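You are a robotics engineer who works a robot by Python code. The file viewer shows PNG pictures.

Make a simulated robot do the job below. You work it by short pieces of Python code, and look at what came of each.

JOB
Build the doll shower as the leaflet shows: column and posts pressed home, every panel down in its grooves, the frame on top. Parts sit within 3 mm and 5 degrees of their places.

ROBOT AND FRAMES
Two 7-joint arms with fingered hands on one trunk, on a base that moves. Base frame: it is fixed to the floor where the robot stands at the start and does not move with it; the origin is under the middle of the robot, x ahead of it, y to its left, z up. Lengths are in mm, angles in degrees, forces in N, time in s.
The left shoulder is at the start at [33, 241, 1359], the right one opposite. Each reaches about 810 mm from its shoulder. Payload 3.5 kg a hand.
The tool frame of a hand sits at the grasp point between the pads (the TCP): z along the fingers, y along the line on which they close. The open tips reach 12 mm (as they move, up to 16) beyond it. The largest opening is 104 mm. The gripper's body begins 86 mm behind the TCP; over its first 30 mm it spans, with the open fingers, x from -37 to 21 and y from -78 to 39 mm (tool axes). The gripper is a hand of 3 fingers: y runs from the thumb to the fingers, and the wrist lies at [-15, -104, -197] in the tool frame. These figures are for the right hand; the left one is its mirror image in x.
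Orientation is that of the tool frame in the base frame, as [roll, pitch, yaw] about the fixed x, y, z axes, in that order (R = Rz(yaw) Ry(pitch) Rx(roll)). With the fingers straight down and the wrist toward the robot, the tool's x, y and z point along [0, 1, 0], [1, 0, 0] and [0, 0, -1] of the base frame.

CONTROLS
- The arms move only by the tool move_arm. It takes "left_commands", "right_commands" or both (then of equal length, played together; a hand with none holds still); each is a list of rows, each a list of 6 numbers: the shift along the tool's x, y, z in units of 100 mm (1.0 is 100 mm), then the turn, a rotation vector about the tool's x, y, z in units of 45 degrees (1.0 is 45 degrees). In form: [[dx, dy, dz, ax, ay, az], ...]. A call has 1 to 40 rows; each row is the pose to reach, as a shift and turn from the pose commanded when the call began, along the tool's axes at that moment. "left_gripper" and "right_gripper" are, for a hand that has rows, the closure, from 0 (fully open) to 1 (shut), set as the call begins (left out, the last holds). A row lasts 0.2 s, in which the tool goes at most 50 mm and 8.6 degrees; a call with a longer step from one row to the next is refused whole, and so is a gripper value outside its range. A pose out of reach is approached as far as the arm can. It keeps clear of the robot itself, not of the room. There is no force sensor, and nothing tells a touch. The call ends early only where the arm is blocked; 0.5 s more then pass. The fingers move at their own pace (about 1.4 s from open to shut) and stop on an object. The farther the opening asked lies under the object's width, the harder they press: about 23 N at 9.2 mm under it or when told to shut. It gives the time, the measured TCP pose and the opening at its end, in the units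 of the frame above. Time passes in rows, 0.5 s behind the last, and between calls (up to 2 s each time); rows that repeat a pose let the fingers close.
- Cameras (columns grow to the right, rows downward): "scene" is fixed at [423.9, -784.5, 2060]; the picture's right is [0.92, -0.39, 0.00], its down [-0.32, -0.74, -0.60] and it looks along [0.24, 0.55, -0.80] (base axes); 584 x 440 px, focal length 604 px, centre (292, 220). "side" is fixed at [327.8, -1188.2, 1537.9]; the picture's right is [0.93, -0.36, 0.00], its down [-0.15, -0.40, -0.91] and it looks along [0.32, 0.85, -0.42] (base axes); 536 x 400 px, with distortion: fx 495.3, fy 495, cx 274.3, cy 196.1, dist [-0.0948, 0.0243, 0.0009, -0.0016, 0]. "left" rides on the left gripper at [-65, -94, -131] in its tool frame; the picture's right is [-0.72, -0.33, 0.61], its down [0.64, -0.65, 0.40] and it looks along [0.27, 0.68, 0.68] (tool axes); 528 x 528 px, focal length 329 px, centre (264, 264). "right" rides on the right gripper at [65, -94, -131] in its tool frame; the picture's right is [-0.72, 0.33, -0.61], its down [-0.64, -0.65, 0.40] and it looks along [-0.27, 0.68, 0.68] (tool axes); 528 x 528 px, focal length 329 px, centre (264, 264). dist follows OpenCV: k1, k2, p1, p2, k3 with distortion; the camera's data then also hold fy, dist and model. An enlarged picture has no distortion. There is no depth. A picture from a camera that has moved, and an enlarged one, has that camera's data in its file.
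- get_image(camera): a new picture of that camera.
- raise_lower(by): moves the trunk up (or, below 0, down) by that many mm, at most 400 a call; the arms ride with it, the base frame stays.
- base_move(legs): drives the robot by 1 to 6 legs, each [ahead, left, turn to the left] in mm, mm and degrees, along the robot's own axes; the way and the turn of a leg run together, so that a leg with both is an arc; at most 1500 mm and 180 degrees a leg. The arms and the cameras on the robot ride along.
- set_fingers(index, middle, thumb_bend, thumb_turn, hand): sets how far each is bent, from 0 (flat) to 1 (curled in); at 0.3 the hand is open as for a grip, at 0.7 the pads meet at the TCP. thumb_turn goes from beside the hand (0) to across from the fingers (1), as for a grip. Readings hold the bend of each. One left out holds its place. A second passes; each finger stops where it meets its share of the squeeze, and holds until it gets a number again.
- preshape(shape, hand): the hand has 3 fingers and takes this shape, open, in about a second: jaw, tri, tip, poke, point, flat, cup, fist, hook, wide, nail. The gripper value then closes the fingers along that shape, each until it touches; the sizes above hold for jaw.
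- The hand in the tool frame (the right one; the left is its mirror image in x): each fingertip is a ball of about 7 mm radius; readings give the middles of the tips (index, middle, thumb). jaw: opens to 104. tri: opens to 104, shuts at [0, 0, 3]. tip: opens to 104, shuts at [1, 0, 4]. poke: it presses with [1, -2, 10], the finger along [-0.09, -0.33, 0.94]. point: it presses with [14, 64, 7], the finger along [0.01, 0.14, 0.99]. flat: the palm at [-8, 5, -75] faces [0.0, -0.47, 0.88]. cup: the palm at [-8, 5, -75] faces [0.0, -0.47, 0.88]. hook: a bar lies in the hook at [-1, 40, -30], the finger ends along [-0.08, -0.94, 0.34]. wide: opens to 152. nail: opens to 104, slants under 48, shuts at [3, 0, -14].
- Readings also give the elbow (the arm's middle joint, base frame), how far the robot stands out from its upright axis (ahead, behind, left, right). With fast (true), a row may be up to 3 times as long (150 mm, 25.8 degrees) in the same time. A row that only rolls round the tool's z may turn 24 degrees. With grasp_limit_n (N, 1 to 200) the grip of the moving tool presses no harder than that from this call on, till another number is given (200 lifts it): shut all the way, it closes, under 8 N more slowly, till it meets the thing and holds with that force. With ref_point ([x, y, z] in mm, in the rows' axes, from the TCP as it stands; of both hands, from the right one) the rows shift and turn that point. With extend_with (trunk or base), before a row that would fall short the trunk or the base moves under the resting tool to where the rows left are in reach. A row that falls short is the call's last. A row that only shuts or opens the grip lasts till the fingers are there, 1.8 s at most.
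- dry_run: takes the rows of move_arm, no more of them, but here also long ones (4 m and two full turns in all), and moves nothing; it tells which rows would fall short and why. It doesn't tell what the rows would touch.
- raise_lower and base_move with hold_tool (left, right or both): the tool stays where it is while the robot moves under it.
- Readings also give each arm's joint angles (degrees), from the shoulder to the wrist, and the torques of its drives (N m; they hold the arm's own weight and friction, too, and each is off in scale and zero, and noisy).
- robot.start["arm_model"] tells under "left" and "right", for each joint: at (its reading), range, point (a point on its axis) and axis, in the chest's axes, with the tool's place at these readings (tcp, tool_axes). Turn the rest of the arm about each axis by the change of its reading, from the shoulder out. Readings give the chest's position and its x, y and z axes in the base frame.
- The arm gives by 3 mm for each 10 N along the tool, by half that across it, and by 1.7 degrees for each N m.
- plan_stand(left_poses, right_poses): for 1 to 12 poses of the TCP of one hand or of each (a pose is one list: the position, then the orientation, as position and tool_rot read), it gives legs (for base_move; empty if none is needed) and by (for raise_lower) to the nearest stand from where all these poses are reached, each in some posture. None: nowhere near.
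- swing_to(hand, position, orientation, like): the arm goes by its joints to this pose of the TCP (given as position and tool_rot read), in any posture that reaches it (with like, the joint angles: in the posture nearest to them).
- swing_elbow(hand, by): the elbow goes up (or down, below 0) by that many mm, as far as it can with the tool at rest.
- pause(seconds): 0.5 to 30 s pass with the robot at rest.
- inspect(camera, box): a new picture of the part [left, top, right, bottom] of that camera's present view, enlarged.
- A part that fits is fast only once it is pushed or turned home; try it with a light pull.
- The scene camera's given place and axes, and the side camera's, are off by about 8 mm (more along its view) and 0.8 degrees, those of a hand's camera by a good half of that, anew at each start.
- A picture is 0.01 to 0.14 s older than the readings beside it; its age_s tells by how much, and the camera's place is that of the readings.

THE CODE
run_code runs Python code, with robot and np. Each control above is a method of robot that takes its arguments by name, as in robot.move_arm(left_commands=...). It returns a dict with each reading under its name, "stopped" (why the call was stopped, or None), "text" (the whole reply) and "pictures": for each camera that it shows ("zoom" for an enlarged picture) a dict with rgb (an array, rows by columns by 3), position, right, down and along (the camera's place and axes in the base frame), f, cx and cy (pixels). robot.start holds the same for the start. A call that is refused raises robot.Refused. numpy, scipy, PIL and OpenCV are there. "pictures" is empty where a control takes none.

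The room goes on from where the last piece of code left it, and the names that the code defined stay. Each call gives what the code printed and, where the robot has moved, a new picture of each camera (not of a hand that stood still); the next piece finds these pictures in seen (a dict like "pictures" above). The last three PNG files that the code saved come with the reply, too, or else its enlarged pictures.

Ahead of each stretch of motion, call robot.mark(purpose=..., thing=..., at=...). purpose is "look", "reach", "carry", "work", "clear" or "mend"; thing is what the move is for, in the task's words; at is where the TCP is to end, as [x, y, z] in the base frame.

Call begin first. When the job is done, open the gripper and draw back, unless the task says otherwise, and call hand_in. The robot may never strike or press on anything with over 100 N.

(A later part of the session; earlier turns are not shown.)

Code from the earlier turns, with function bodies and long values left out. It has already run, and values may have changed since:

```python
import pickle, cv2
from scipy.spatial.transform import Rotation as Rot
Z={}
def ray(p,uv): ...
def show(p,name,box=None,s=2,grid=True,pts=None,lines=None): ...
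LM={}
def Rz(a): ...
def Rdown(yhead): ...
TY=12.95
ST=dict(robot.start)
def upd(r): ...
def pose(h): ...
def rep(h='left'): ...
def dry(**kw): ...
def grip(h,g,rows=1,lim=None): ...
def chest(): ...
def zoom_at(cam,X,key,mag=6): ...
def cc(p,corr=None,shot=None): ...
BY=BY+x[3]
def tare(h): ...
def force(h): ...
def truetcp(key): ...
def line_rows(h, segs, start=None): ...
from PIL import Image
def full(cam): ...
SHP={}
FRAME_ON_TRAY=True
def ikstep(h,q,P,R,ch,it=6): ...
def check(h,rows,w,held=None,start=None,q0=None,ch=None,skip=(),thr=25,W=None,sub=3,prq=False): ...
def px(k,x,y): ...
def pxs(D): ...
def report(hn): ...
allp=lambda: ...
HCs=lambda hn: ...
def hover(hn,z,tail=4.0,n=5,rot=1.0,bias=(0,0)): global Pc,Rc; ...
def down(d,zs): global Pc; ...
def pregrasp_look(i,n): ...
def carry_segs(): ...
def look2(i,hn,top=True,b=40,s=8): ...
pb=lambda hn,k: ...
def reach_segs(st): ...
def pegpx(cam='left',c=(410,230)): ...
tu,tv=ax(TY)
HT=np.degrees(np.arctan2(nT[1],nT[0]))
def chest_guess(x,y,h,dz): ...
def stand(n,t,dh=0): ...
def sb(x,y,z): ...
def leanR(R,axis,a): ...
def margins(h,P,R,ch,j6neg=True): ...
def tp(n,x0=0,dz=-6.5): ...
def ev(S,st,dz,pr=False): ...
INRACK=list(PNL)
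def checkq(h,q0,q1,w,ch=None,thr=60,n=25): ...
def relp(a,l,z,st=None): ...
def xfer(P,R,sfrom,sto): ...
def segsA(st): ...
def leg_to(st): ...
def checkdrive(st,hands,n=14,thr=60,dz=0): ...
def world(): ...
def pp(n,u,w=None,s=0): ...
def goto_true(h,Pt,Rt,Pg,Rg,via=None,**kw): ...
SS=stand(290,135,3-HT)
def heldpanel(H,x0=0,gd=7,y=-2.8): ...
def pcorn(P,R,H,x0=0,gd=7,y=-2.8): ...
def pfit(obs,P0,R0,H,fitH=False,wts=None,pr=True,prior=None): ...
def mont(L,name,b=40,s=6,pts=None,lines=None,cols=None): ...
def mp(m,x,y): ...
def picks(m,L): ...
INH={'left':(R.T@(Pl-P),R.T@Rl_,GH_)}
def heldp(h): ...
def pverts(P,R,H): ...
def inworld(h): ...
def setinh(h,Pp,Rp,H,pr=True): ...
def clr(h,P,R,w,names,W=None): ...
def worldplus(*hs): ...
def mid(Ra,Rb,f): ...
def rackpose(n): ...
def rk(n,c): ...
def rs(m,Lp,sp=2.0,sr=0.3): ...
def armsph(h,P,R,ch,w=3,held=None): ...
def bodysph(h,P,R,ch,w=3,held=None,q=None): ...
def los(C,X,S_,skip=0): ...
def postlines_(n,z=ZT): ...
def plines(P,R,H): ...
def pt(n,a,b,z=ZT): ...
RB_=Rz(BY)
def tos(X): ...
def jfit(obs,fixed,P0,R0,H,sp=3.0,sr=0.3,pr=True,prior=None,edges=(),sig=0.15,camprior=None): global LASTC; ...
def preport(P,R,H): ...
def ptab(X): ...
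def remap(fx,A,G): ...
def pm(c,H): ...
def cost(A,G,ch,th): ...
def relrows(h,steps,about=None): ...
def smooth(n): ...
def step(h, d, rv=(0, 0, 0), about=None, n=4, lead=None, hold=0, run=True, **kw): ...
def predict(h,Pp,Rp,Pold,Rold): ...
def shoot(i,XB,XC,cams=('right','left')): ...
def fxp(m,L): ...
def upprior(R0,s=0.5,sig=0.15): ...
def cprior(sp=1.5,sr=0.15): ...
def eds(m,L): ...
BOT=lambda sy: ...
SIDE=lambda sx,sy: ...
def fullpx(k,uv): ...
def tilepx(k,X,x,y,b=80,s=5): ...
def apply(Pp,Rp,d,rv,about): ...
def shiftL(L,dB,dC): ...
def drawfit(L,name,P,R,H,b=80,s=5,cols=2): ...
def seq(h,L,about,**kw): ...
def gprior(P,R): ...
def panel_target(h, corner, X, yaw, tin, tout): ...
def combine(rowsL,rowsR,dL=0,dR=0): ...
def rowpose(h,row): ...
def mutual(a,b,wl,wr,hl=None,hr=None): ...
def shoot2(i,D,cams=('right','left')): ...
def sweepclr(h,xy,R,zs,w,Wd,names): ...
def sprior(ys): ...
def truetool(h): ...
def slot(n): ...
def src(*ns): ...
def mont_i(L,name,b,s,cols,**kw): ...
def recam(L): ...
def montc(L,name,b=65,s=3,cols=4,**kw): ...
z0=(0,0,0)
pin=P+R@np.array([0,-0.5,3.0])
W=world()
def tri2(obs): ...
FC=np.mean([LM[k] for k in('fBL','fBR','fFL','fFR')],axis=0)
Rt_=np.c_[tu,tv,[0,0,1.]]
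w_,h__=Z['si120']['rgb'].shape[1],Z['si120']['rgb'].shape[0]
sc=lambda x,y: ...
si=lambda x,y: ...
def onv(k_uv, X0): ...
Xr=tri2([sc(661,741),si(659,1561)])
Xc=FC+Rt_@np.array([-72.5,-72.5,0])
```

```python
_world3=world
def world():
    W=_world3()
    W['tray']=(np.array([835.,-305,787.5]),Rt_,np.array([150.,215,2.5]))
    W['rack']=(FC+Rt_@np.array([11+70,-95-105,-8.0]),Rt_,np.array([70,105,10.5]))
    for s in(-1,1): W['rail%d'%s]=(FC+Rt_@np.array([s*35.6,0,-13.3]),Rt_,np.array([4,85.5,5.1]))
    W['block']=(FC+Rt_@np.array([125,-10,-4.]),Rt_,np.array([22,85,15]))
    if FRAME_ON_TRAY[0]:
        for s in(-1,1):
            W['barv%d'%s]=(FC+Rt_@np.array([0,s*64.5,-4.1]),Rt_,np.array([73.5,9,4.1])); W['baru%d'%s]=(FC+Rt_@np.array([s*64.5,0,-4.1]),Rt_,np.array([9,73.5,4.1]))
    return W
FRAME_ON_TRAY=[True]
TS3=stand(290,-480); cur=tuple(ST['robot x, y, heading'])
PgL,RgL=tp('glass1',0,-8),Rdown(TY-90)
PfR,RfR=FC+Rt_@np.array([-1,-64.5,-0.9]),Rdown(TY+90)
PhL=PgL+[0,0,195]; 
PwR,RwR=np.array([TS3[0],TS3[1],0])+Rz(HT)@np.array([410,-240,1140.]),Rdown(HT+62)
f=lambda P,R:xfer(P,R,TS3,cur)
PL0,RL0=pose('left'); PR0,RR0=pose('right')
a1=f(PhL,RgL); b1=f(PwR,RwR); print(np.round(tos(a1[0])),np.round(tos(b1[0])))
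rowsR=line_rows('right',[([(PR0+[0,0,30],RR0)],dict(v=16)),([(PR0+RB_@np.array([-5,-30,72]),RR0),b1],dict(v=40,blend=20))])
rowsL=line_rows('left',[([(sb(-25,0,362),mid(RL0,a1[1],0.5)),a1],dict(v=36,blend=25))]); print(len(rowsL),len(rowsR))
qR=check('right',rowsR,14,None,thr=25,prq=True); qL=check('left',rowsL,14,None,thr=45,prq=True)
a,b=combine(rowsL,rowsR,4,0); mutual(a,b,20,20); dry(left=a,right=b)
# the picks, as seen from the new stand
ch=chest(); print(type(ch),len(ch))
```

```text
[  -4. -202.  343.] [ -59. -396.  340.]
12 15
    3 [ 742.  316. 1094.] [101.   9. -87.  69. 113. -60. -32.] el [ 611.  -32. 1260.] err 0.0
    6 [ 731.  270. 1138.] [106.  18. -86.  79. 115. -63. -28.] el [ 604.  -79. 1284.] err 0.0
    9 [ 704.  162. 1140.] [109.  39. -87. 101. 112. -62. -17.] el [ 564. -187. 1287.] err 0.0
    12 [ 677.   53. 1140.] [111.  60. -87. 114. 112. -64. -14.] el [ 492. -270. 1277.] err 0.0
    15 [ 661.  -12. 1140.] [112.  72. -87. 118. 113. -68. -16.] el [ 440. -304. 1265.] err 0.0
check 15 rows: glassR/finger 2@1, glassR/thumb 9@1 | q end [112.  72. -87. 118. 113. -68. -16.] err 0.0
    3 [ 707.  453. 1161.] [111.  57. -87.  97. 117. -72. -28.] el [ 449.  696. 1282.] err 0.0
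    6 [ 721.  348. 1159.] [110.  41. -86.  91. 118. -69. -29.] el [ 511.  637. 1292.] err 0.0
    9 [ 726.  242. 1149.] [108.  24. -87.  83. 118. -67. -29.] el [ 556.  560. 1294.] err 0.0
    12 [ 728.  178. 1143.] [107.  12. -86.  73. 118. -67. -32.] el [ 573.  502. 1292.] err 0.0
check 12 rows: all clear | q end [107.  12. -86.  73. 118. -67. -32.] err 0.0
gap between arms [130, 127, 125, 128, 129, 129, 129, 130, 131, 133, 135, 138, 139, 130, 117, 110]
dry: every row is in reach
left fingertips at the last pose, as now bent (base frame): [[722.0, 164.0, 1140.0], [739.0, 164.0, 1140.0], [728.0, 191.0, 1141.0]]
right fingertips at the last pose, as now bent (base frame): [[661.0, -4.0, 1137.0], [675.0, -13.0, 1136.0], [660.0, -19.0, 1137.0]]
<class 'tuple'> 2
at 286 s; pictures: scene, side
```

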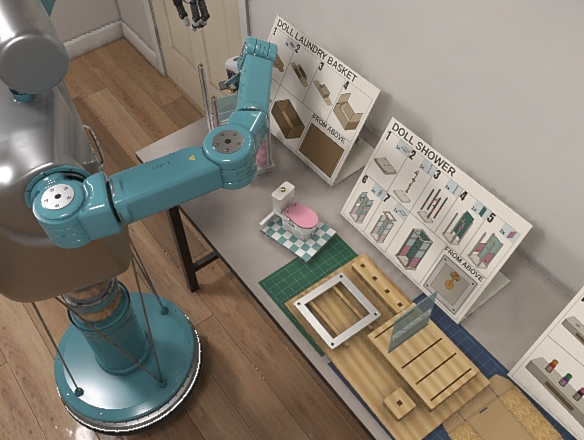

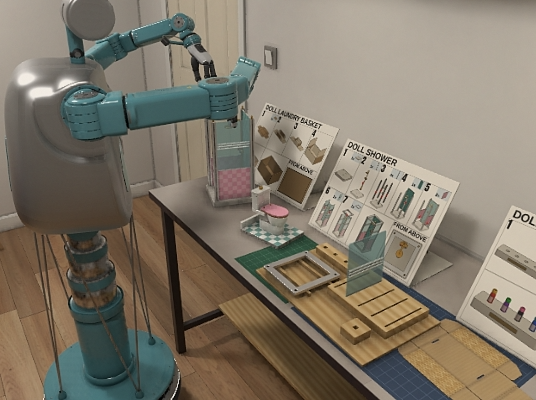

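```python
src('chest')
cP,cR=chest(); ch3=xfer(cP,cR,cur,TS3)
rl=line_rows('left',[([(PgL,RgL)],dict(v=30))],start=(PhL,RgL)); q1=check('left',rl,24,None,start=(PhL,RgL),q0=qL,ch=ch3,thr=25,prq=True)
W=world(); W.pop('glass1')
rr=line_rows('right',[([(PfR+[0,0,90],RfR),(PfR,RfR)],dict(v=35))],start=(PwR,RwR)); q2=check('right',rr,32,None,start=(PwR,RwR),q0=qR,ch=ch3,thr=25,prq=True,W=W)
print(robot.start['arm_model']['right'].get('range') if isinstance(robot.start['arm_model']['right'],dict) and 'range' in robot.start['arm_model']['right'] else [j['range'] for j in robot.start['arm_model']['right']['joints']] if 'joints' in robot.start['arm_model']['right'] else list(robot.start['arm_model']['right']))
```

```text
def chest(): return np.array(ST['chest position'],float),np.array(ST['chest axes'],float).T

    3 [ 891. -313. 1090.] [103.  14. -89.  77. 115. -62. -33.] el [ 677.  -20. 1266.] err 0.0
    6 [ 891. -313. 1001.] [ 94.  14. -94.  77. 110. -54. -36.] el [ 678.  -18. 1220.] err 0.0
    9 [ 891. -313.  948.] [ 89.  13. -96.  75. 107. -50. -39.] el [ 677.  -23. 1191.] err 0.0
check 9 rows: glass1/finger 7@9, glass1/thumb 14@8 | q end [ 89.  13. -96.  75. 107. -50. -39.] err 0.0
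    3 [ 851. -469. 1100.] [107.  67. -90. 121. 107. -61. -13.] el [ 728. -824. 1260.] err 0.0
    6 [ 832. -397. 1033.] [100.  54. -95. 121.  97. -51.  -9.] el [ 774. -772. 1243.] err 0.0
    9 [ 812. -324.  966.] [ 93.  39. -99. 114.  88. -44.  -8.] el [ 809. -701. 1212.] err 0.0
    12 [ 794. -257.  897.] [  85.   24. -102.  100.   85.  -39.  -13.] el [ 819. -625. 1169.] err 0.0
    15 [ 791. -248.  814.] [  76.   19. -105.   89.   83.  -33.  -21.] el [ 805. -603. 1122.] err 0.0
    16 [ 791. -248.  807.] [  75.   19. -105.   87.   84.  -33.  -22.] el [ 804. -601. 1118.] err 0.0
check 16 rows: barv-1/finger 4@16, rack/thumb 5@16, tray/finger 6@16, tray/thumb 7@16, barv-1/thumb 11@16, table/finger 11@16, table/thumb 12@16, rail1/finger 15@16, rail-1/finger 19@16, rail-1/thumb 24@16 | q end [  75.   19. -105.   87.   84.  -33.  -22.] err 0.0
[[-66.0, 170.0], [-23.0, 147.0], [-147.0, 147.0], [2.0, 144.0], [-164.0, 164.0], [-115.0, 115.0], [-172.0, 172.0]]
at 286 s; pictures: none, as the robot has not moved
```

```python
robot.mark(purpose='clear',thing='first glass side panel',at=[float(v) for v in np.round(b1[0])])
grip('right',0.88); print(ST['right_gripper_width']); assert ST['right_gripper_width']>8
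PL0,RL0=pose('left'); PR0,RR0=pose('right')
rowsR=line_rows('right',[([(PR0+[0,0,30],RR0)],dict(v=16)),([(PR0+RB_@np.array([-5,-30,72]),RR0),b1],dict(v=40,blend=20))])
rowsL=line_rows('left',[([(sb(-25,0,362),mid(RL0,a1[1],0.5)),a1],dict(v=36,blend=25))])
a,b=combine(rowsL,rowsR,4,0)
upd(robot.move_arm(left_commands=a,right_commands=b,left_gripper=0.77,right_gripper=0.69)); rep('left'); rep('right')
checkdrive(TS3,{'left':(24,None),'right':(32,None)},n=20)
Z['sc121']=full('scene'); zoom_at('side',sb(0,0,140),'si121',3); show(Z['si121'],'/tmp/a.png',s=2,grid=False)
```

```text
10.3
t 290.8 left [728.4, 176.4, 1144.8] [180.0, 0.2, 1.3] w 22.1 
  q [106.5, 12.0, -85.7, 72.8, 117.5, -67.3, -32.6] tq [14.31, 1.26, 6.87, -0.47, 0.36, 0.57, 0.11] elbow [571.7, 495.4, 1291.6] 
  tips [[-6.0, 18.3, 4.2], [10.6, 19.1, 4.5], [0.4, -19.5, 2.9]] base [236.9, 201.7, 3.6] chest [275.2, 207.6, 1236.3] [0.1037, 0.006, 0.9946]
t 290.8 right [662.2, -12.2, 1138.1] [180.0, 0.1, 155.7] w 30.4 
  q [110.3, 72.4, -86.2, 118.2, 111.9, -67.5, -15.9] tq [7.96, -1.54, 5.5, -0.35, 0.16, 0.56, -0.02] elbow [438.2, -303.1, 1265.3] 
  tips [[5.3, 23.7, 4.2], [-11.1, 22.8, 4.1], [-0.2, -24.4, 2.8]] base [236.9, 201.7, 3.6] chest [275.2, 207.6, 1236.3] [0.1037, 0.006, 0.9946]
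drive [  70.2 -610.2   11.5] {}
at 291 s; pictures: scene, right, left, side, a.png
```

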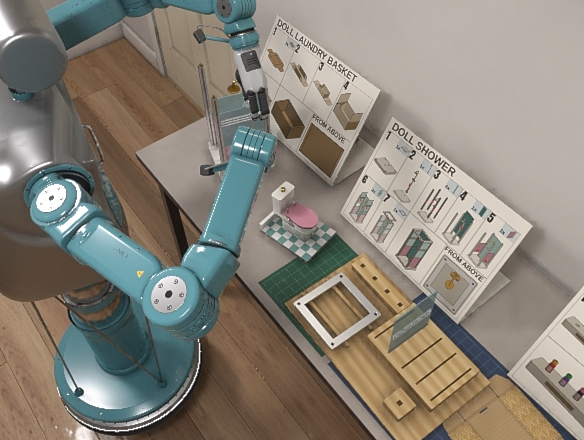

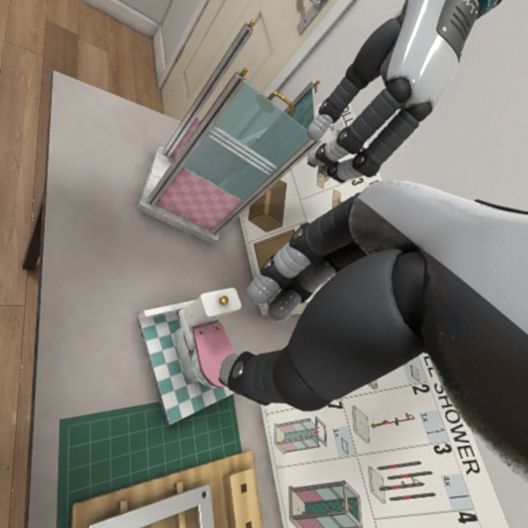

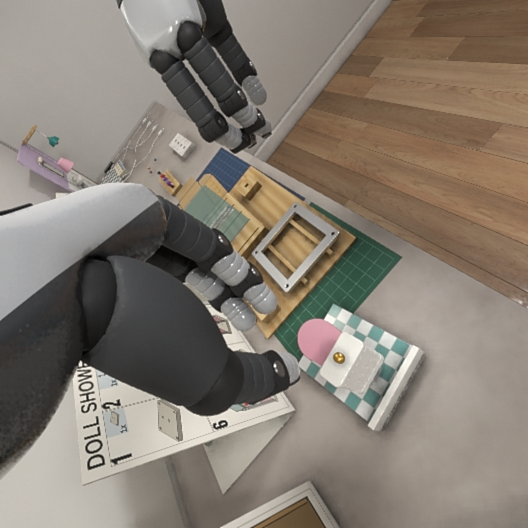

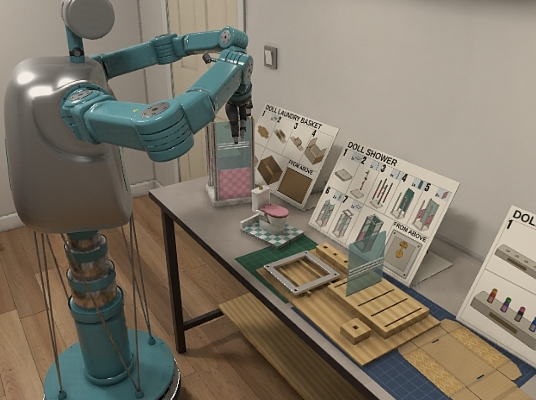

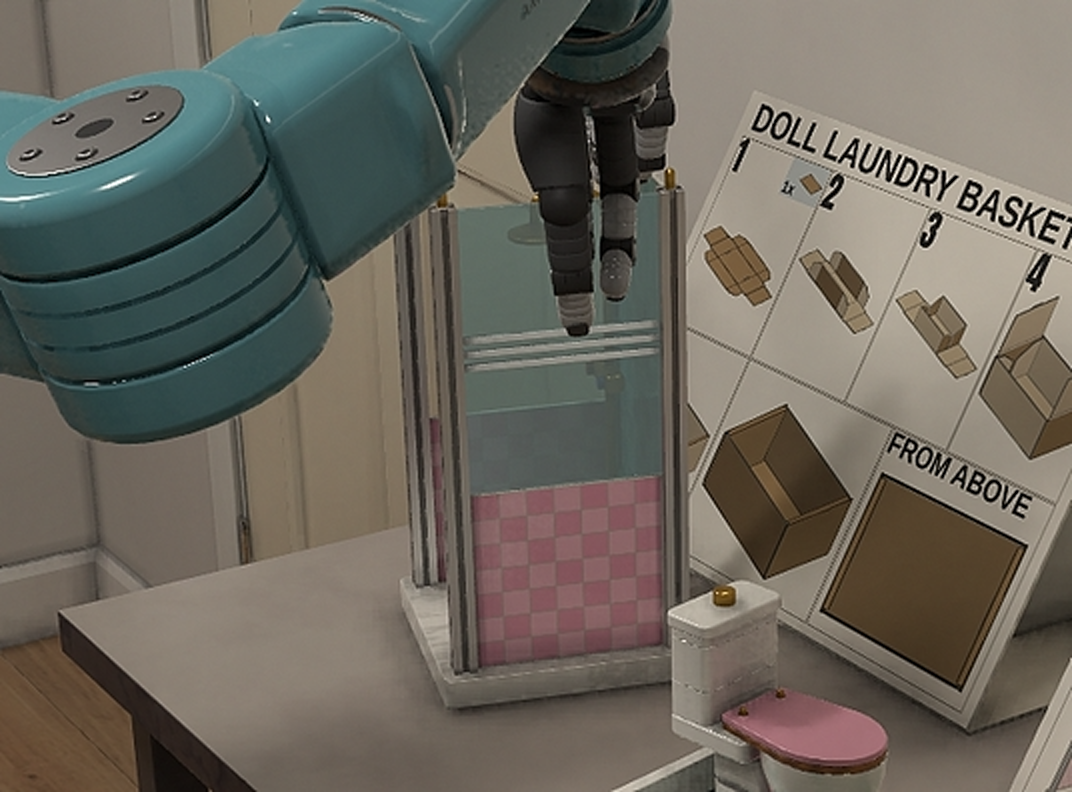

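```python
robot.mark(purpose='reach',thing='second glass side panel',at=[float(v) for v in np.round(PgL)])
upd(robot.base_move(legs=[leg_to(TS3)])); rep('left'); rep('right')
S_,R_,h_=rackpose('glass1')
D={'F':S_+R_@pm((-1,1,'t','e'),h_),'B':S_+R_@pm((1,1,'t','e'),h_),'s':slot('pink1'),'h':LM['fBR']}
L=shoot2(122,D,cams=('left','right'))
mont(L,'/tmp/a.png',b=100,s=2,cols=4,pts=list(pverts(S_,R_,h_))+[slot('pink1'),LM['fBR']])
```

```text
t 294.3 left [888.9, -310.8, 1144.2] [179.8, 0.2, 12.7] w 22.1 
  q [106.5, 12.2, -85.7, 73.0, 117.5, -67.2, -32.5] tq [14.32, 0.98, 6.89, -0.34, 0.48, 0.55, 0.04] elbow [674.1, -22.6, 1294.8] 
  tips [[-6.0, 18.3, 4.2], [10.6, 19.1, 4.5], [0.4, -19.5, 2.9]] base [405.2, -382.1, 14.6] chest [440.5, -369.9, 1237.1] [0.1004, 0.0268, 0.9946]
t 294.3 right [863.0, -509.0, 1140.0] [179.9, 0.2, 167.0] w 30.4 
  q [110.3, 72.4, -86.2, 118.0, 111.9, -67.5, -16.0] tq [7.37, -1.43, 5.58, -0.28, 0.12, 0.51, 0.02] elbow [699.8, -834.5, 1266.0] 
  tips [[5.3, 23.7, 4.2], [-11.1, 22.8, 4.1], [-0.2, -24.4, 2.8]] base [405.2, -382.1, 14.6] chest [440.5, -369.9, 1237.1] [0.1004, 0.0268, 0.9946]
at 294 s; pictures: scene, right, left, side, a.png
```

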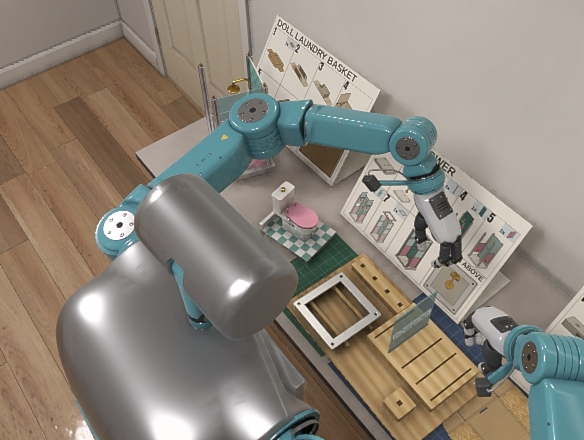

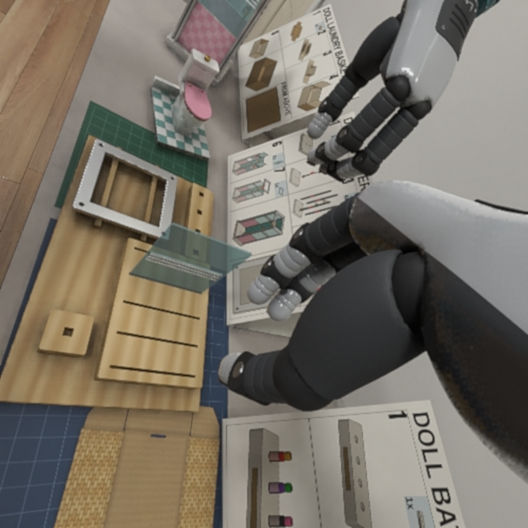

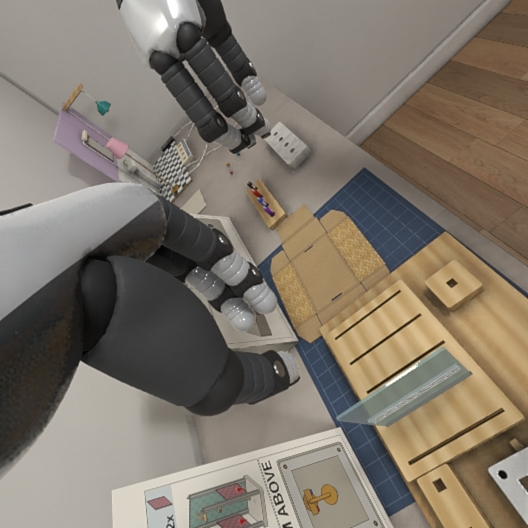

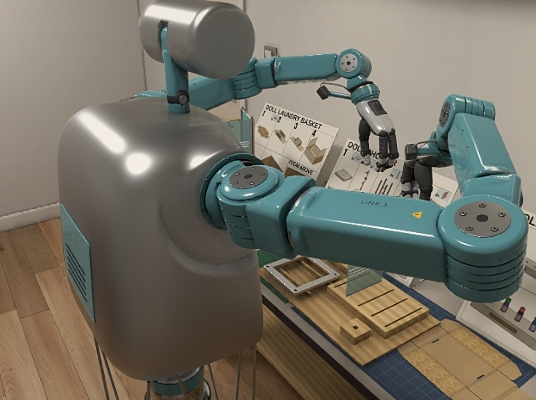

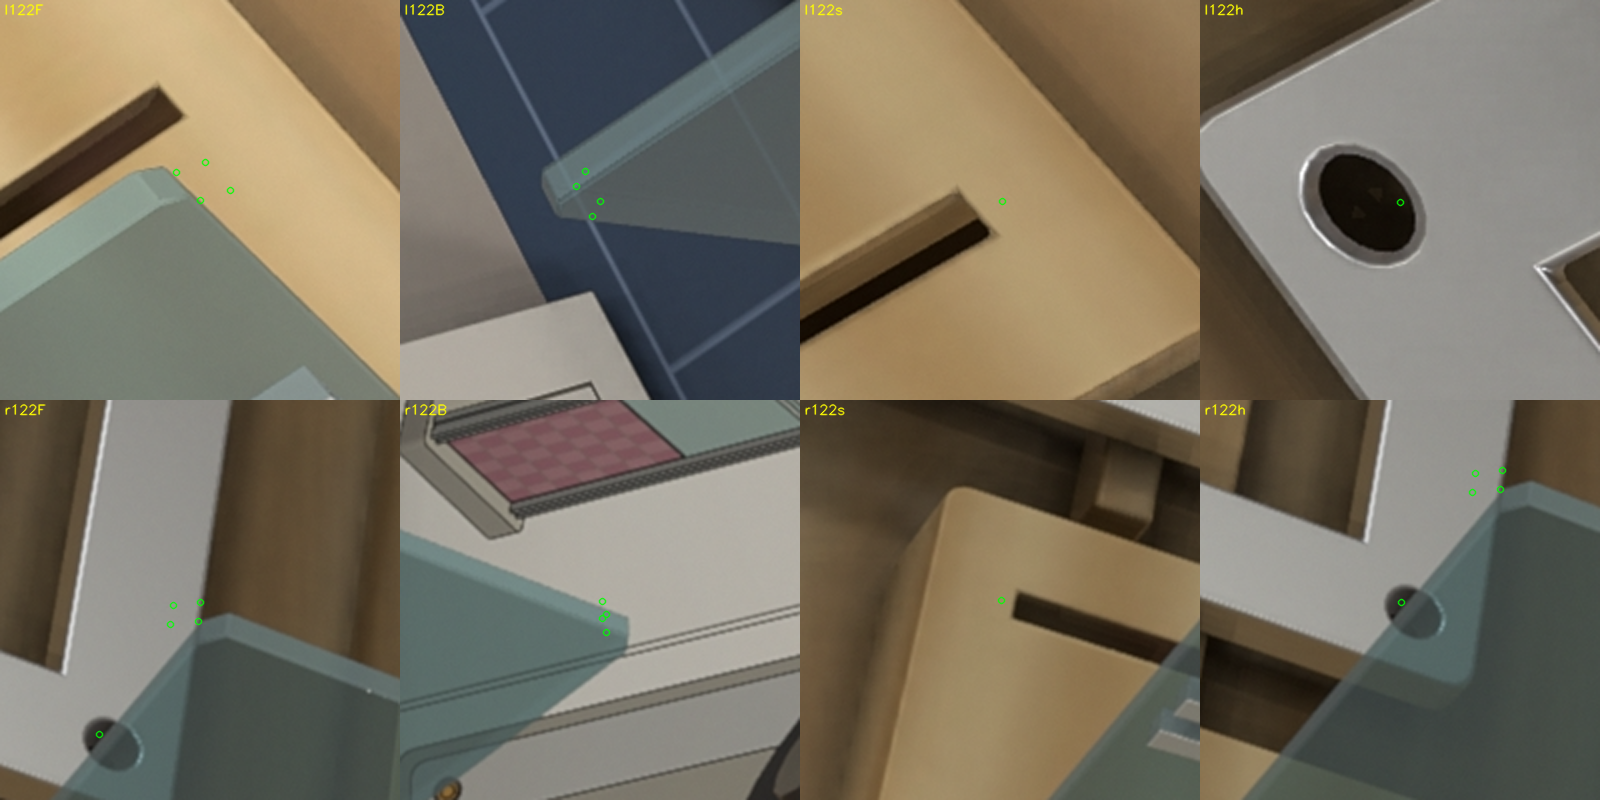

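```python
g=lambda c: rk('glass1',c)
obs=rs('a',[(g((-1,-1,'t','e')),134,171),(g((-1,-1,'t','s')),163,166),(g((-1,1,'t','e')),158,203),(g((-1,1,'t','s')),188,194),(g((1,-1,'t','e')),545,169),(g((1,1,'t','s')),556,214),(slot('pink1'),978,211),(LM['fBR'],1363,205)])
Ptl,Rtl=truetcp('l122F'); dP=Ptl-pose('left')[0]; dR=Rtl@pose('left')[1].T; print('true-read',np.round(dP,1),np.round(Rt_.T@dP,1),np.round(np.degrees(Rot.from_matrix(dR).as_rotvec()),2))
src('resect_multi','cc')
```

```text
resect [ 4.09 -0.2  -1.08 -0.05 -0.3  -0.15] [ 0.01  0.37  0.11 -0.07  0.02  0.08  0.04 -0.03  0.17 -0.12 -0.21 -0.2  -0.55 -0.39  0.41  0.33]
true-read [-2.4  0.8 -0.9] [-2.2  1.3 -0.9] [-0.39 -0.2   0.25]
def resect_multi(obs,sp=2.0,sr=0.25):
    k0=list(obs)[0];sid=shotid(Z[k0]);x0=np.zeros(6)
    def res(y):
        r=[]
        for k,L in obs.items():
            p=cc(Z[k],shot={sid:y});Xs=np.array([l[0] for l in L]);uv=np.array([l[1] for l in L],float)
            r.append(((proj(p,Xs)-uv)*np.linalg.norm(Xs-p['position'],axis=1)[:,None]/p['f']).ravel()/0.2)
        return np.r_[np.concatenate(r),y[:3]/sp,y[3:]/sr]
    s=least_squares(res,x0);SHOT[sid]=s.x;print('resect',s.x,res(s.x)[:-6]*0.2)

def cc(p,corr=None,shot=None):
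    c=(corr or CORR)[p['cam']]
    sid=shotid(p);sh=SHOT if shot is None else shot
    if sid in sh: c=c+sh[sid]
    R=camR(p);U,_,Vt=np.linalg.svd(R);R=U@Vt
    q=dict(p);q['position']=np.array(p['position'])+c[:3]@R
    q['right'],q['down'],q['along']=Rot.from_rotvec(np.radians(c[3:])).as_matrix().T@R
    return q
at 294 s; pictures: none, as the robot has not moved
```

```python
Pcmd=PgL-dP; Rcmd=dR.T@RgL
rows=line_rows('left',[([(Pcmd+[0,0,35],Rcmd)],dict(v=36)),([(Pcmd,Rcmd)],dict(v=14))]); print(len(rows),np.round(np.diff([0]+[r[2]*100 for r in rows]),0))
rows=line_rows('left',[([(Pcmd,Rcmd)],dict(v=26))]); print(len(rows),np.round(np.diff([0]+[r[2]*100 for r in rows]),0))
upd(robot.move_arm(left_commands=rows)); err=pose('left')[0]-Pcmd; print(err)
Z['l123']=full('left')
if np.linalg.norm(err)<3.2: grip('left',1.0,lim=10)
rep('left'); show(Z['l123'],'/tmp/a.png',s=2)
```

```text
11 [ 8. 22. 33. 35. 33. 22. 11.  8. 12.  8.  3.]
11 [ 5. 14. 22. 23. 23. 23. 23. 23. 22. 14.  5.]
[ 1.32 -1.27 -0.2 ]
t 298.3 left [894.7, -315.9, 949.1] [-179.6, 0.1, 12.7] w 0.0 
  q [87.7, 11.2, -94.6, 72.3, 106.8, -51.2, -39.6] tq [14.16, -0.12, 6.48, 0.32, 0.34, 0.44, 0.04] elbow [678.9, -29.4, 1187.9] 
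  tips [[-5.7, 7.4, 4.1], [12.0, 8.2, 4.2], [0.7, -7.1, 4.0]] base [405.4, -382.6, 14.6] chest [439.0, -371.7, 1237.0] [0.1007, 0.0263, 0.9946]
at 298 s; pictures: scene, left, side, a.png
```

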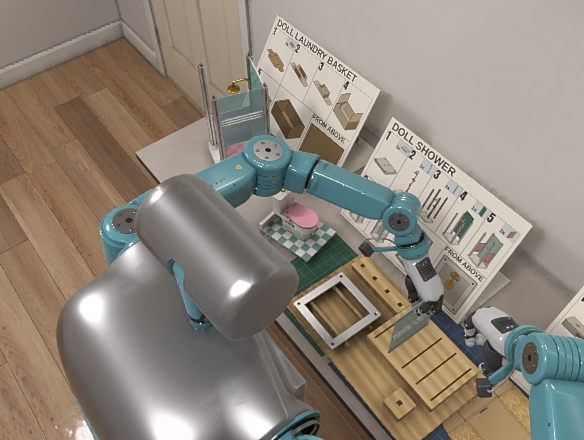

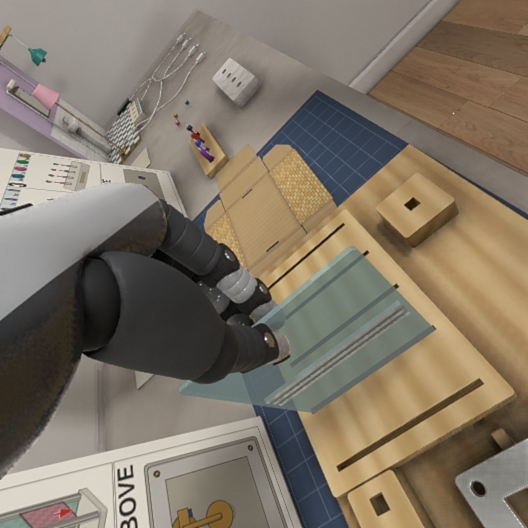

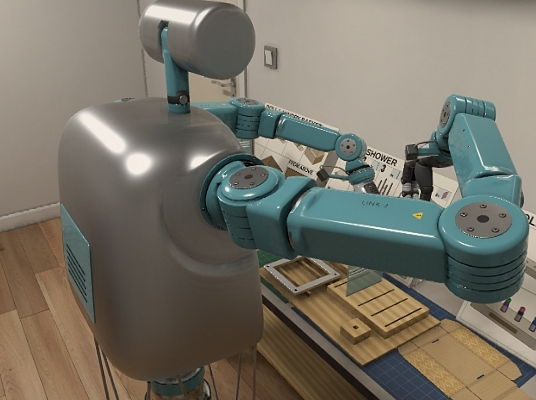

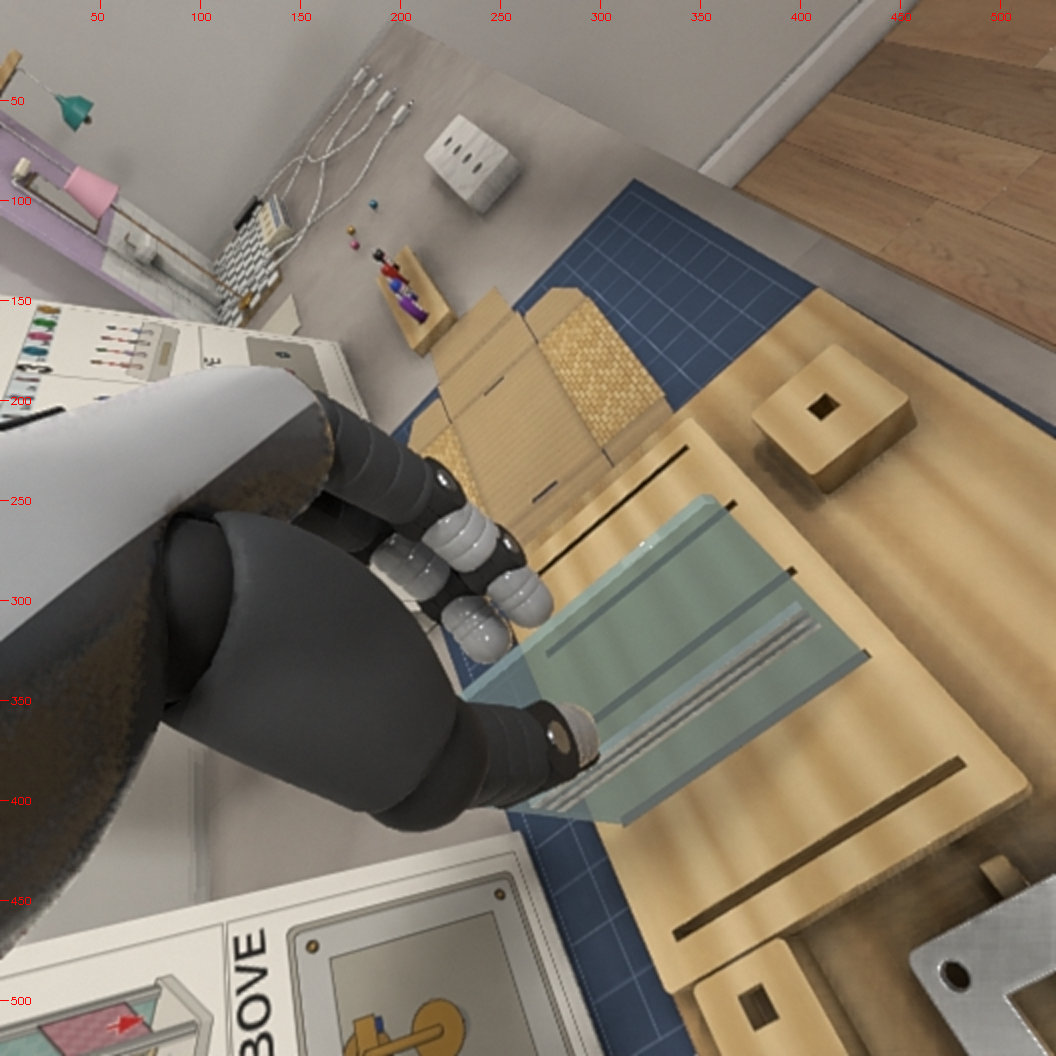

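```python
S_,R_,h_=rackpose('glass1'); setinh('left',S_-R_[:,2]*(167-h_)-dP,R_,167.)
INRACK.remove('glass1'); cur=tuple(ST['robot x, y, heading'])
PL0,RL0=pose('left'); PR0,RR0=pose('right')
PcL,RcL=xfer(sb(0,73,490),Rdown(BY-90-4),SS,cur); print(PcL)
w1=PL0+R_[:,2]*27
rowsL=line_rows('left',[([(w1,RL0)],dict(v=9)),([(w1+[0,0,130]+tv*10,RL0),(PcL,RcL)],dict(v=38,blend=35))])
PhR=PfR+[0,0,48]
rowsR=line_rows('right',[([(PhR+[0,0,70]-tv*20,RfR),(PhR,RfR)],dict(v=36,blend=25))]); print(len(rowsL),len(rowsR))
check('left',rowsL,2,heldp('left'),thr=40,prq=True); check('right',rowsR,31,None,thr=40,prq=True)
a,b=combine(rowsL,rowsR,0,11); mutual(a,b,2,31,heldp('left'),None); dry(left=a,right=b)
```

```text
in tool: bottom [ -0.62   4.97 159.17] top [-0.94 -1.98 -7.68] rot [-2.38 -0.1   0.25]
[ 850.3   -39.28 1290.35]
20 14
    3 [ 895. -315.  963.] [ 89.  11. -94.  73. 107. -52. -39.] el [ 679.  -28. 1197.] err 0.0
    6 [ 894. -314.  984.] [ 91.  12. -93.  74. 108. -54. -38.] el [ 679.  -25. 1209.] err 0.0
    9 [ 892. -304. 1076.] [100.  14. -89.  76. 113. -62. -35.] el [ 675.  -16. 1257.] err 0.0
    12 [ 882. -240. 1151.] [106.  21. -84.  75. 120. -73. -40.] el [ 653.   19. 1288.] err 0.0
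    15 [ 868. -152. 1213.] [110.  29. -80.  69. 125. -87. -50.] el [ 626.   50. 1310.] err 0.0
    18 [ 854.  -64. 1273.] [ 117.   29.  -79.   51.  128. -105.  -62.] el [ 614.   51. 1339.] err 0.0
    20 [ 850.  -39. 1290.] [ 120.   28.  -81.   42.  129. -110.  -68.] el [ 614.   42. 1352.] err 0.0
check 20 rows: rack/held -12@3, tray/held 0@1, table/held 5@1 | q end [ 120.   28.  -81.   42.  129. -110.  -68.] err 0.0
    3 [ 850. -464. 1098.] [106.  66. -89. 121. 107. -60. -14.] el [ 727. -819. 1260.] err 0.0
    6 [ 829. -387. 1031.] [ 98.  53. -94. 120.  97. -51. -11.] el [ 774. -763. 1241.] err 0.0
    9 [ 808. -311.  963.] [ 91.  37. -98. 111.  89. -44. -12.] el [ 808. -687. 1208.] err 0.0
    12 [ 793. -256.  883.] [  82.   24. -102.   98.   85.  -39.  -17.] el [ 812. -622. 1161.] err 0.0
    14 [ 791. -248.  855.] [  79.   21. -103.   93.   84.  -37.  -19.] el [ 808. -610. 1144.] err 0.0
check 14 rows: rack/thumb 37@14, barv-1/finger 38@14 | q end [  79.   21. -103.   93.   84.  -37.  -19.] err 0.0
gap between arms [160, 157, 154, 150, 147, 142, 132, 119, 114, 126, 151, 173, 191, 206, 222, 224, 230, 241, 243, 233, 218, 215, 224, 234, 238]
dry: every row is in reach
left fingertips at the last pose, as now bent (base frame): [[844.0, -46.0, 1285.0], [861.0, -46.0, 1285.0], [849.0, -32.0, 1285.0]]
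right fingertips at the last pose, as now bent (base frame): [[780.0, -227.0, 851.0], [796.0, -224.0, 851.0], [796.0, -272.0, 852.0]]
at 298 s; pictures: scene, side
```

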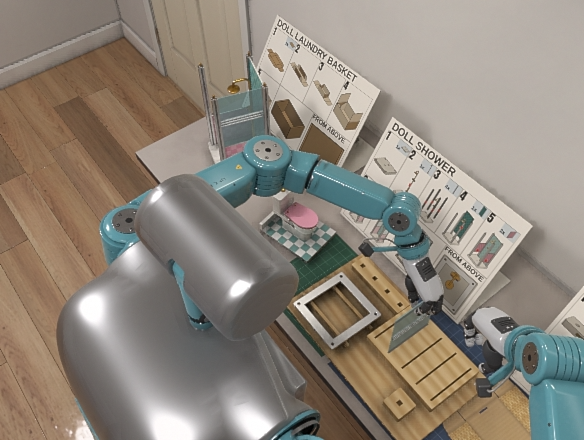

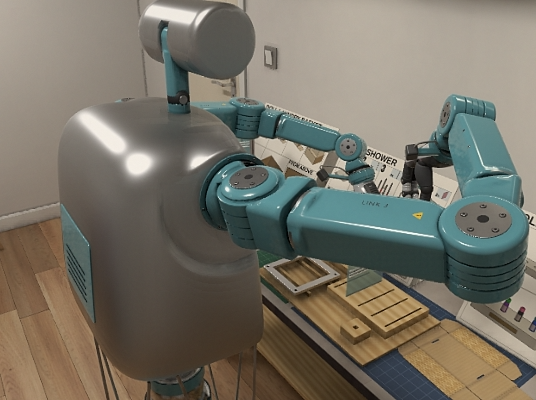

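```python
sv=INH['left']; INH['left']=(np.array([0,-5,158.]),Rot.from_rotvec(np.radians([2,0,0])).as_matrix()@np.diag([1,-1,-1.]),167.)
T=[]
for X,yw_,ti in [(sb(51.5,68.5,302),-5,4.6),(sb(64,58,275),-5,4.6),(sb(64,58,275),0,2.6),(sb(60,64,225),0,0),(sb(60,64,109),0,0)]:
    Pt,Rt,_,_=panel_target('left',1,X,yw_,ti,0); T.append(xfer(Pt,Rt,SS,cur))
INH['left']=sv
for dz in (0,60):
    q=np.array([120,28,-81,42,129,-110,-68.]); cP,cR=chest(); ch=(cP+[0,0,dz],cR)
    for P,R in T:
        for _ in range(6): q,err=ikstep('left',q,P,R,ch,3)
        print(dz,q.round(0),round(err,1))
rows=[]
for P,R in [(PcL,RcL)]+T: rows.append([*map(float,RL0.T@(P-PL0)/100),*map(float,np.degrees(Rot.from_matrix(RL0.T@R).as_rotvec())/45)])
dry(left=rows)
```

```text
0 [ 117.   25.  -84.   35.  132. -112.  -71.] 0.0
0 [ 115.   24.  -86.   36.  132. -109.  -72.] 0.0
0 [ 115.   32.  -86.   51.  133. -100.  -64.] 0.0
0 [110.  41. -86.  67. 131. -90. -64.] 0.0
0 [ 98.  45. -89.  75. 127. -78. -70.] 0.0
60 [ 110.   32.  -83.   50.  131. -104.  -69.] 0.0
60 [ 108.   31.  -85.   49.  130. -101.  -71.] 0.0
60 [108.  36. -84.  61. 130. -93. -64.] 0.0
60 [103.  43. -85.  72. 127. -84. -66.] 0.0
60 [ 91.  45. -88.  75. 124. -74. -73.] 0.0
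dry: every row is in reach
left fingertips at the last pose, as now bent (base frame): [[846.0, -55.0, 1063.0], [863.0, -53.0, 1063.0], [850.0, -40.0, 1062.0]]
at 298 s; pictures: scene, side
```

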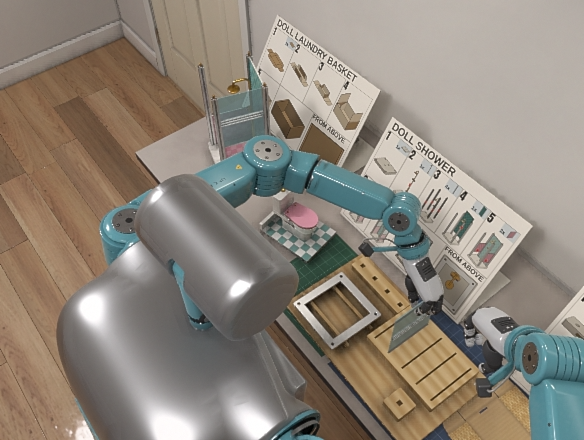

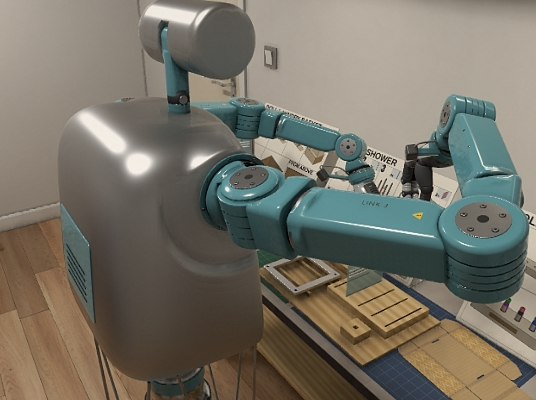

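```python
cP,cR=chest(); T0=[xfer(P,R,cur,SS) for P,R in T]
for t_ in (135,175,215,250):
  for hd in (3,-4,10):
    st=stand(290,t_,hd-HT); ch=xfer(cP,cR,cur,st); out=[]
    q=np.array([120,28,-81,42,129,-110,-68.])
    for P,R in [(sb(0,73,490),Rdown(BY-94))]+T0[:2]:
        for _ in range(8): q,err=ikstep('left',q,P,R,ch,3)
        out.append((int(q[1]),int(q[3]),int(q[5]),round(err)))
    qq=np.array([101,9,-87,69,113,-60,-32.])
    for _ in range(8): qq,err=ikstep('right',qq,sb(0,-64.5,290),Rdown(BY+90),ch,3)
    print(t_,hd,out,'right',qq.round(0))
```

```text
135 3 [(27, 41, -109, 0), (24, 35, -111, 0), (24, 36, -108, 0)] right [103.   9. -90.  73. 110. -58. -23.]
135 -4 [(42, 56, -107, 0), (40, 52, -107, 0), (40, 53, -104, 0)] right [102.  -3. -88.  61. 112. -61. -31.]
135 10 [(10, 20, -114, 10), (-2, 2, -115, 8), (11, 26, -110, 9)] right [104.  21. -92.  83. 107. -56. -17.]
175 3 [(22, 39, -107, 0), (19, 31, -110, 0), (18, 31, -106, 0)] right [102.  15. -90.  76. 111. -60. -26.]
175 -4 [(37, 55, -104, 0), (36, 51, -105, 0), (35, 51, -101, 0)] right [101.   3. -88.  64. 113. -63. -33.]
175 10 [(0, 6, -115, 12), (-9, 2, -115, 13), (0, 10, -114, 33)] right [104.  27. -91.  86. 109. -57. -20.]
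215 3 [(15, 33, -106, 0), (11, 23, -110, 0), (9, 21, -107, 0)] right [102.  21. -89.  78. 112. -61. -30.]
215 -4 [(31, 52, -102, 0), (30, 48, -103, 0), (29, 48, -100, 0)] right [101.   9. -87.  66. 114. -64. -37.]
215 10 [(-3, 7, -113, 26), (18, 54, -101, 22), (-7, 2, -114, 46)] right [103.  32. -90.  88. 110. -59. -25.]
250 3 [(7, 23, -106, 0), (0, 6, -113, 5), (-1, 5, -110, 7)] right [101.  25. -88.  78. 113. -63. -34.]
250 -4 [(26, 48, -100, 0), (24, 43, -102, 0), (23, 42, -99, 0)] right [100.  13. -87.  67. 115. -66. -40.]
250 10 [(-2, 16, -108, 54), (-3, 15, -111, 75), (-4, 17, -110, 88)] right [102.  37. -90.  88. 112. -61. -29.]
at 298 s; pictures: none, as the robot has not moved
```

```python
SS2=stand(290,160,-3-HT); PcL,RcL=xfer(sb(0,73,490),Rdown(BY-90-4),SS2,cur); print(PcL)
rowsL=line_rows('left',[([(w1,RL0)],dict(v=9)),([(w1+[0,0,130]+tv*10,RL0),(PcL,RcL)],dict(v=38,blend=35))])
check('left',rowsL,2,heldp('left'),thr=40); a,b=combine(rowsL,rowsR,0,11); mutual(a,b,2,31,heldp('left'),None)
r=robot.dry_run(left_commands=a,right_commands=b); print(r['text'][:60]); assert 'every row is in reach' in r['text']
robot.mark(purpose='carry',thing='second glass side panel (right hand reaches for the frame)',at=[float(v) for v in np.round(PcL)])
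upd(robot.move_arm(left_commands=a,right_commands=b)); rep('left'); rep('right')
D={k:LM[k] for k in('fFR','fBR','fFL','fBL')}; D['s']=slot('pink1'); D['i']=FC+Rt_@np.array([-55.5,-55.5,0])
L=shoot2(124,D,cams=('right',))
mont(L,'/tmp/a.png',b=130,s=2,cols=3,pts=list(D.values()))
```

```text
[ 825.47  -15.69 1290.35]
check 21 rows: rack/held -12@3, tray/held 0@1, table/held 5@1 | q end [ 120.   37.  -80.   54.  129. -106.  -60.] err 0.0
gap between arms [160, 157, 154, 150, 147, 143, 132, 119, 114, 124, 148, 169, 186, 200, 214, 219, 221, 231, 242, 245, 238, 232, 240, 249, 252]
every row is in reach
left fingertips at the last pose, as n
t 303.7 left [825.1, -15.7, 1289.5] [179.9, 0.0, 10.1] w 0.0 
  q [118.3, 37.6, -77.0, 55.3, 127.4, -106.7, -58.8] tq [13.65, -2.06, 5.14, 0.05, 0.8, 0.29, 0.07] elbow [582.2, 79.4, 1340.2] 
  tips [[-5.7, 7.4, 4.1], [10.6, 7.3, 4.1], [0.2, -6.5, 3.4]] base [405.4, -382.6, 14.6] chest [440.4, -371.6, 1238.9] [0.0998, 0.0261, 0.9947]
t 303.7 right [791.7, -249.6, 855.2] [179.8, 0.0, -167.3] w 30.4 
  q [78.0, 21.8, -101.9, 93.6, 83.2, -37.2, -18.7] tq [11.12, -0.04, 5.62, 2.08, 0.21, 0.59, -0.08] elbow [808.2, -613.2, 1140.4] 
  tips [[5.3, 23.7, 4.2], [-11.1, 22.8, 4.1], [-0.2, -24.4, 2.8]] base [405.4, -382.6, 14.6] chest [440.4, -371.6, 1238.9] [0.0998, 0.0261, 0.9947]
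at 304 s; pictures: scene, right, left, side, a.png
```

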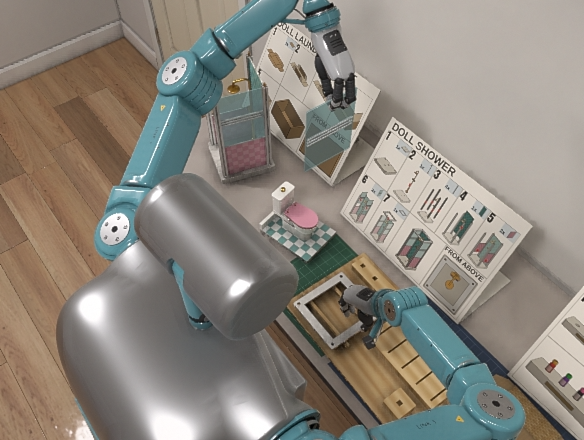

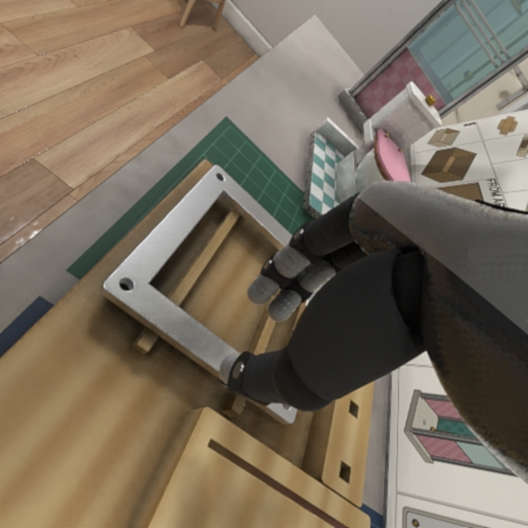

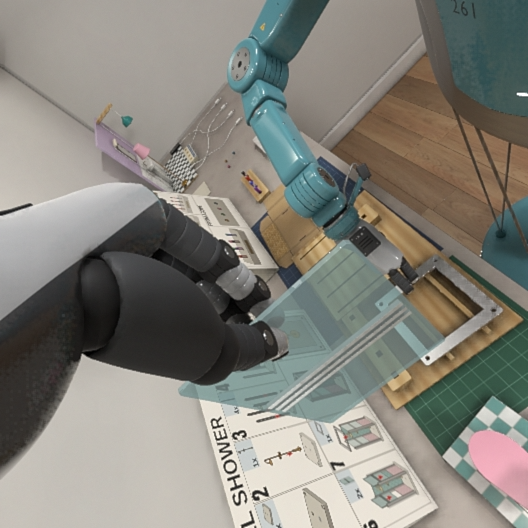

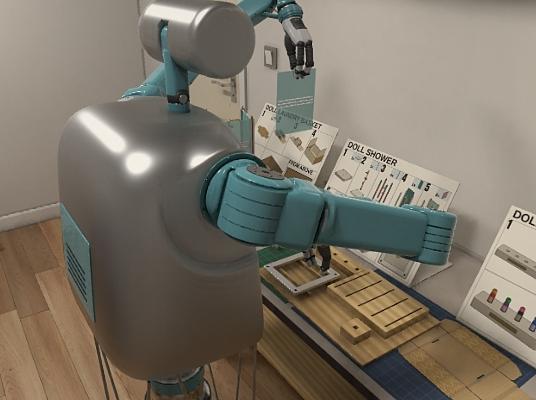

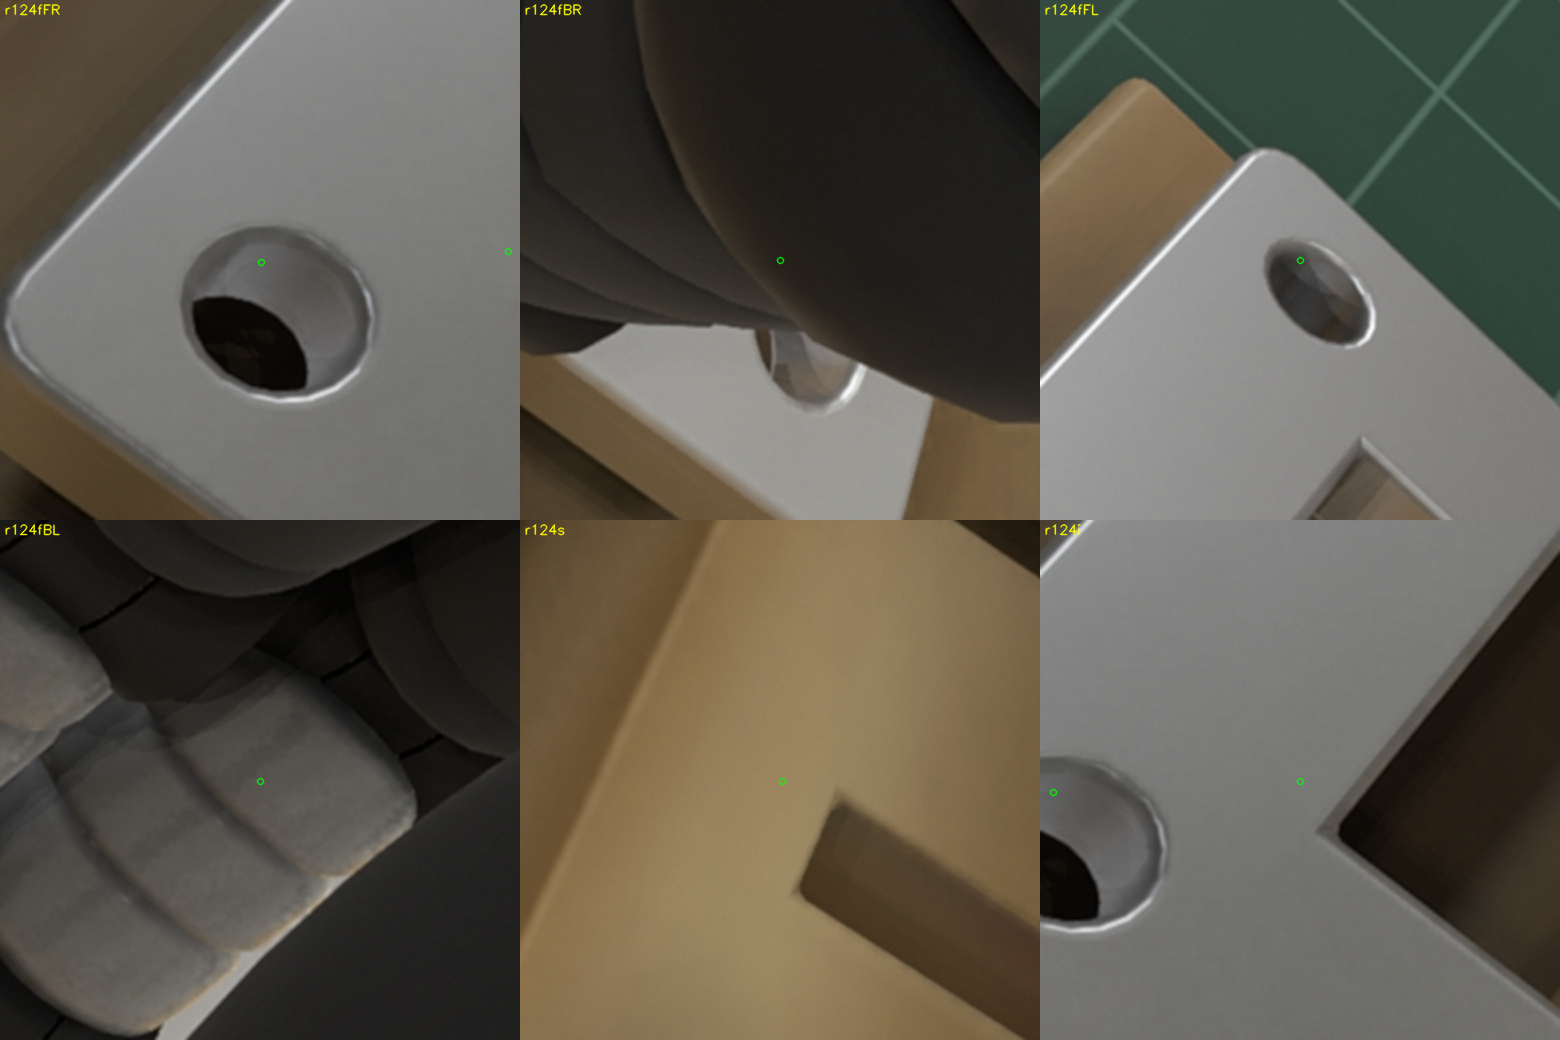

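```python
obs=rs('a',[(LM['fFR'],280,313),(LM['fFL'],1320,293),(LM['fBR'],810,353),(slot('pink1'),817,842)])
Ptr,Rtr=truetcp('r124fFR'); dP=Ptr-pose('right')[0]; dR=Rtr@pose('right')[1].T; print('true-read',np.round(dP,1),np.round(Rt_.T@dP,1),np.round(np.degrees(Rot.from_matrix(dR).as_rotvec()),2))
print('true tcp in frame axes',np.round(Rt_.T@(Ptr-FC),1))
def onz(m,x,y,z):
    k,uv=mp(m,x,y); C0,d=ray(cc(Z[k]),uv); return C0+d*(z-C0[2])/d[2]
for n,(x,y) in dict(inFR=(1327,832),inFL=(1362,445),edge=(150,470),edgeF=(200,88),hl=(181,305),hr=(379,320),ht=(270,224),hb=(285,403),inner=(1550,1015)).items(): print(n,np.round(Rt_.T@(onz('a',x,y,807.9)-FC),1))
```

```text
resect [-2.58 -0.8   1.96  0.49  0.2  -0.17] [ 0.03 -0.15  0.32  0.35  0.08 -1.45 -0.41  1.18]
true-read [-1.5  2.6 -2.4] [-0.9  2.8 -2.4] [0.49 0.04 0.26]
true tcp in frame axes [ -1.7 -63.1  44.9]
inFR [-55.2 -55.5   0. ]
inFL [-55.7  55.1   0. ]
edge [-63.7 -74.1   0. ]
edgeF [-73.4 -57.3   0. ]
hl [-67.5 -66.7   0. ]
hr [-60.3 -61.3   0. ]
ht [-66.9 -60.7   0. ]
hb [-61.1 -67.6   0. ]
inner [-41.2 -56.    0. ]
at 304 s; pictures: none, as the robot has not moved
```

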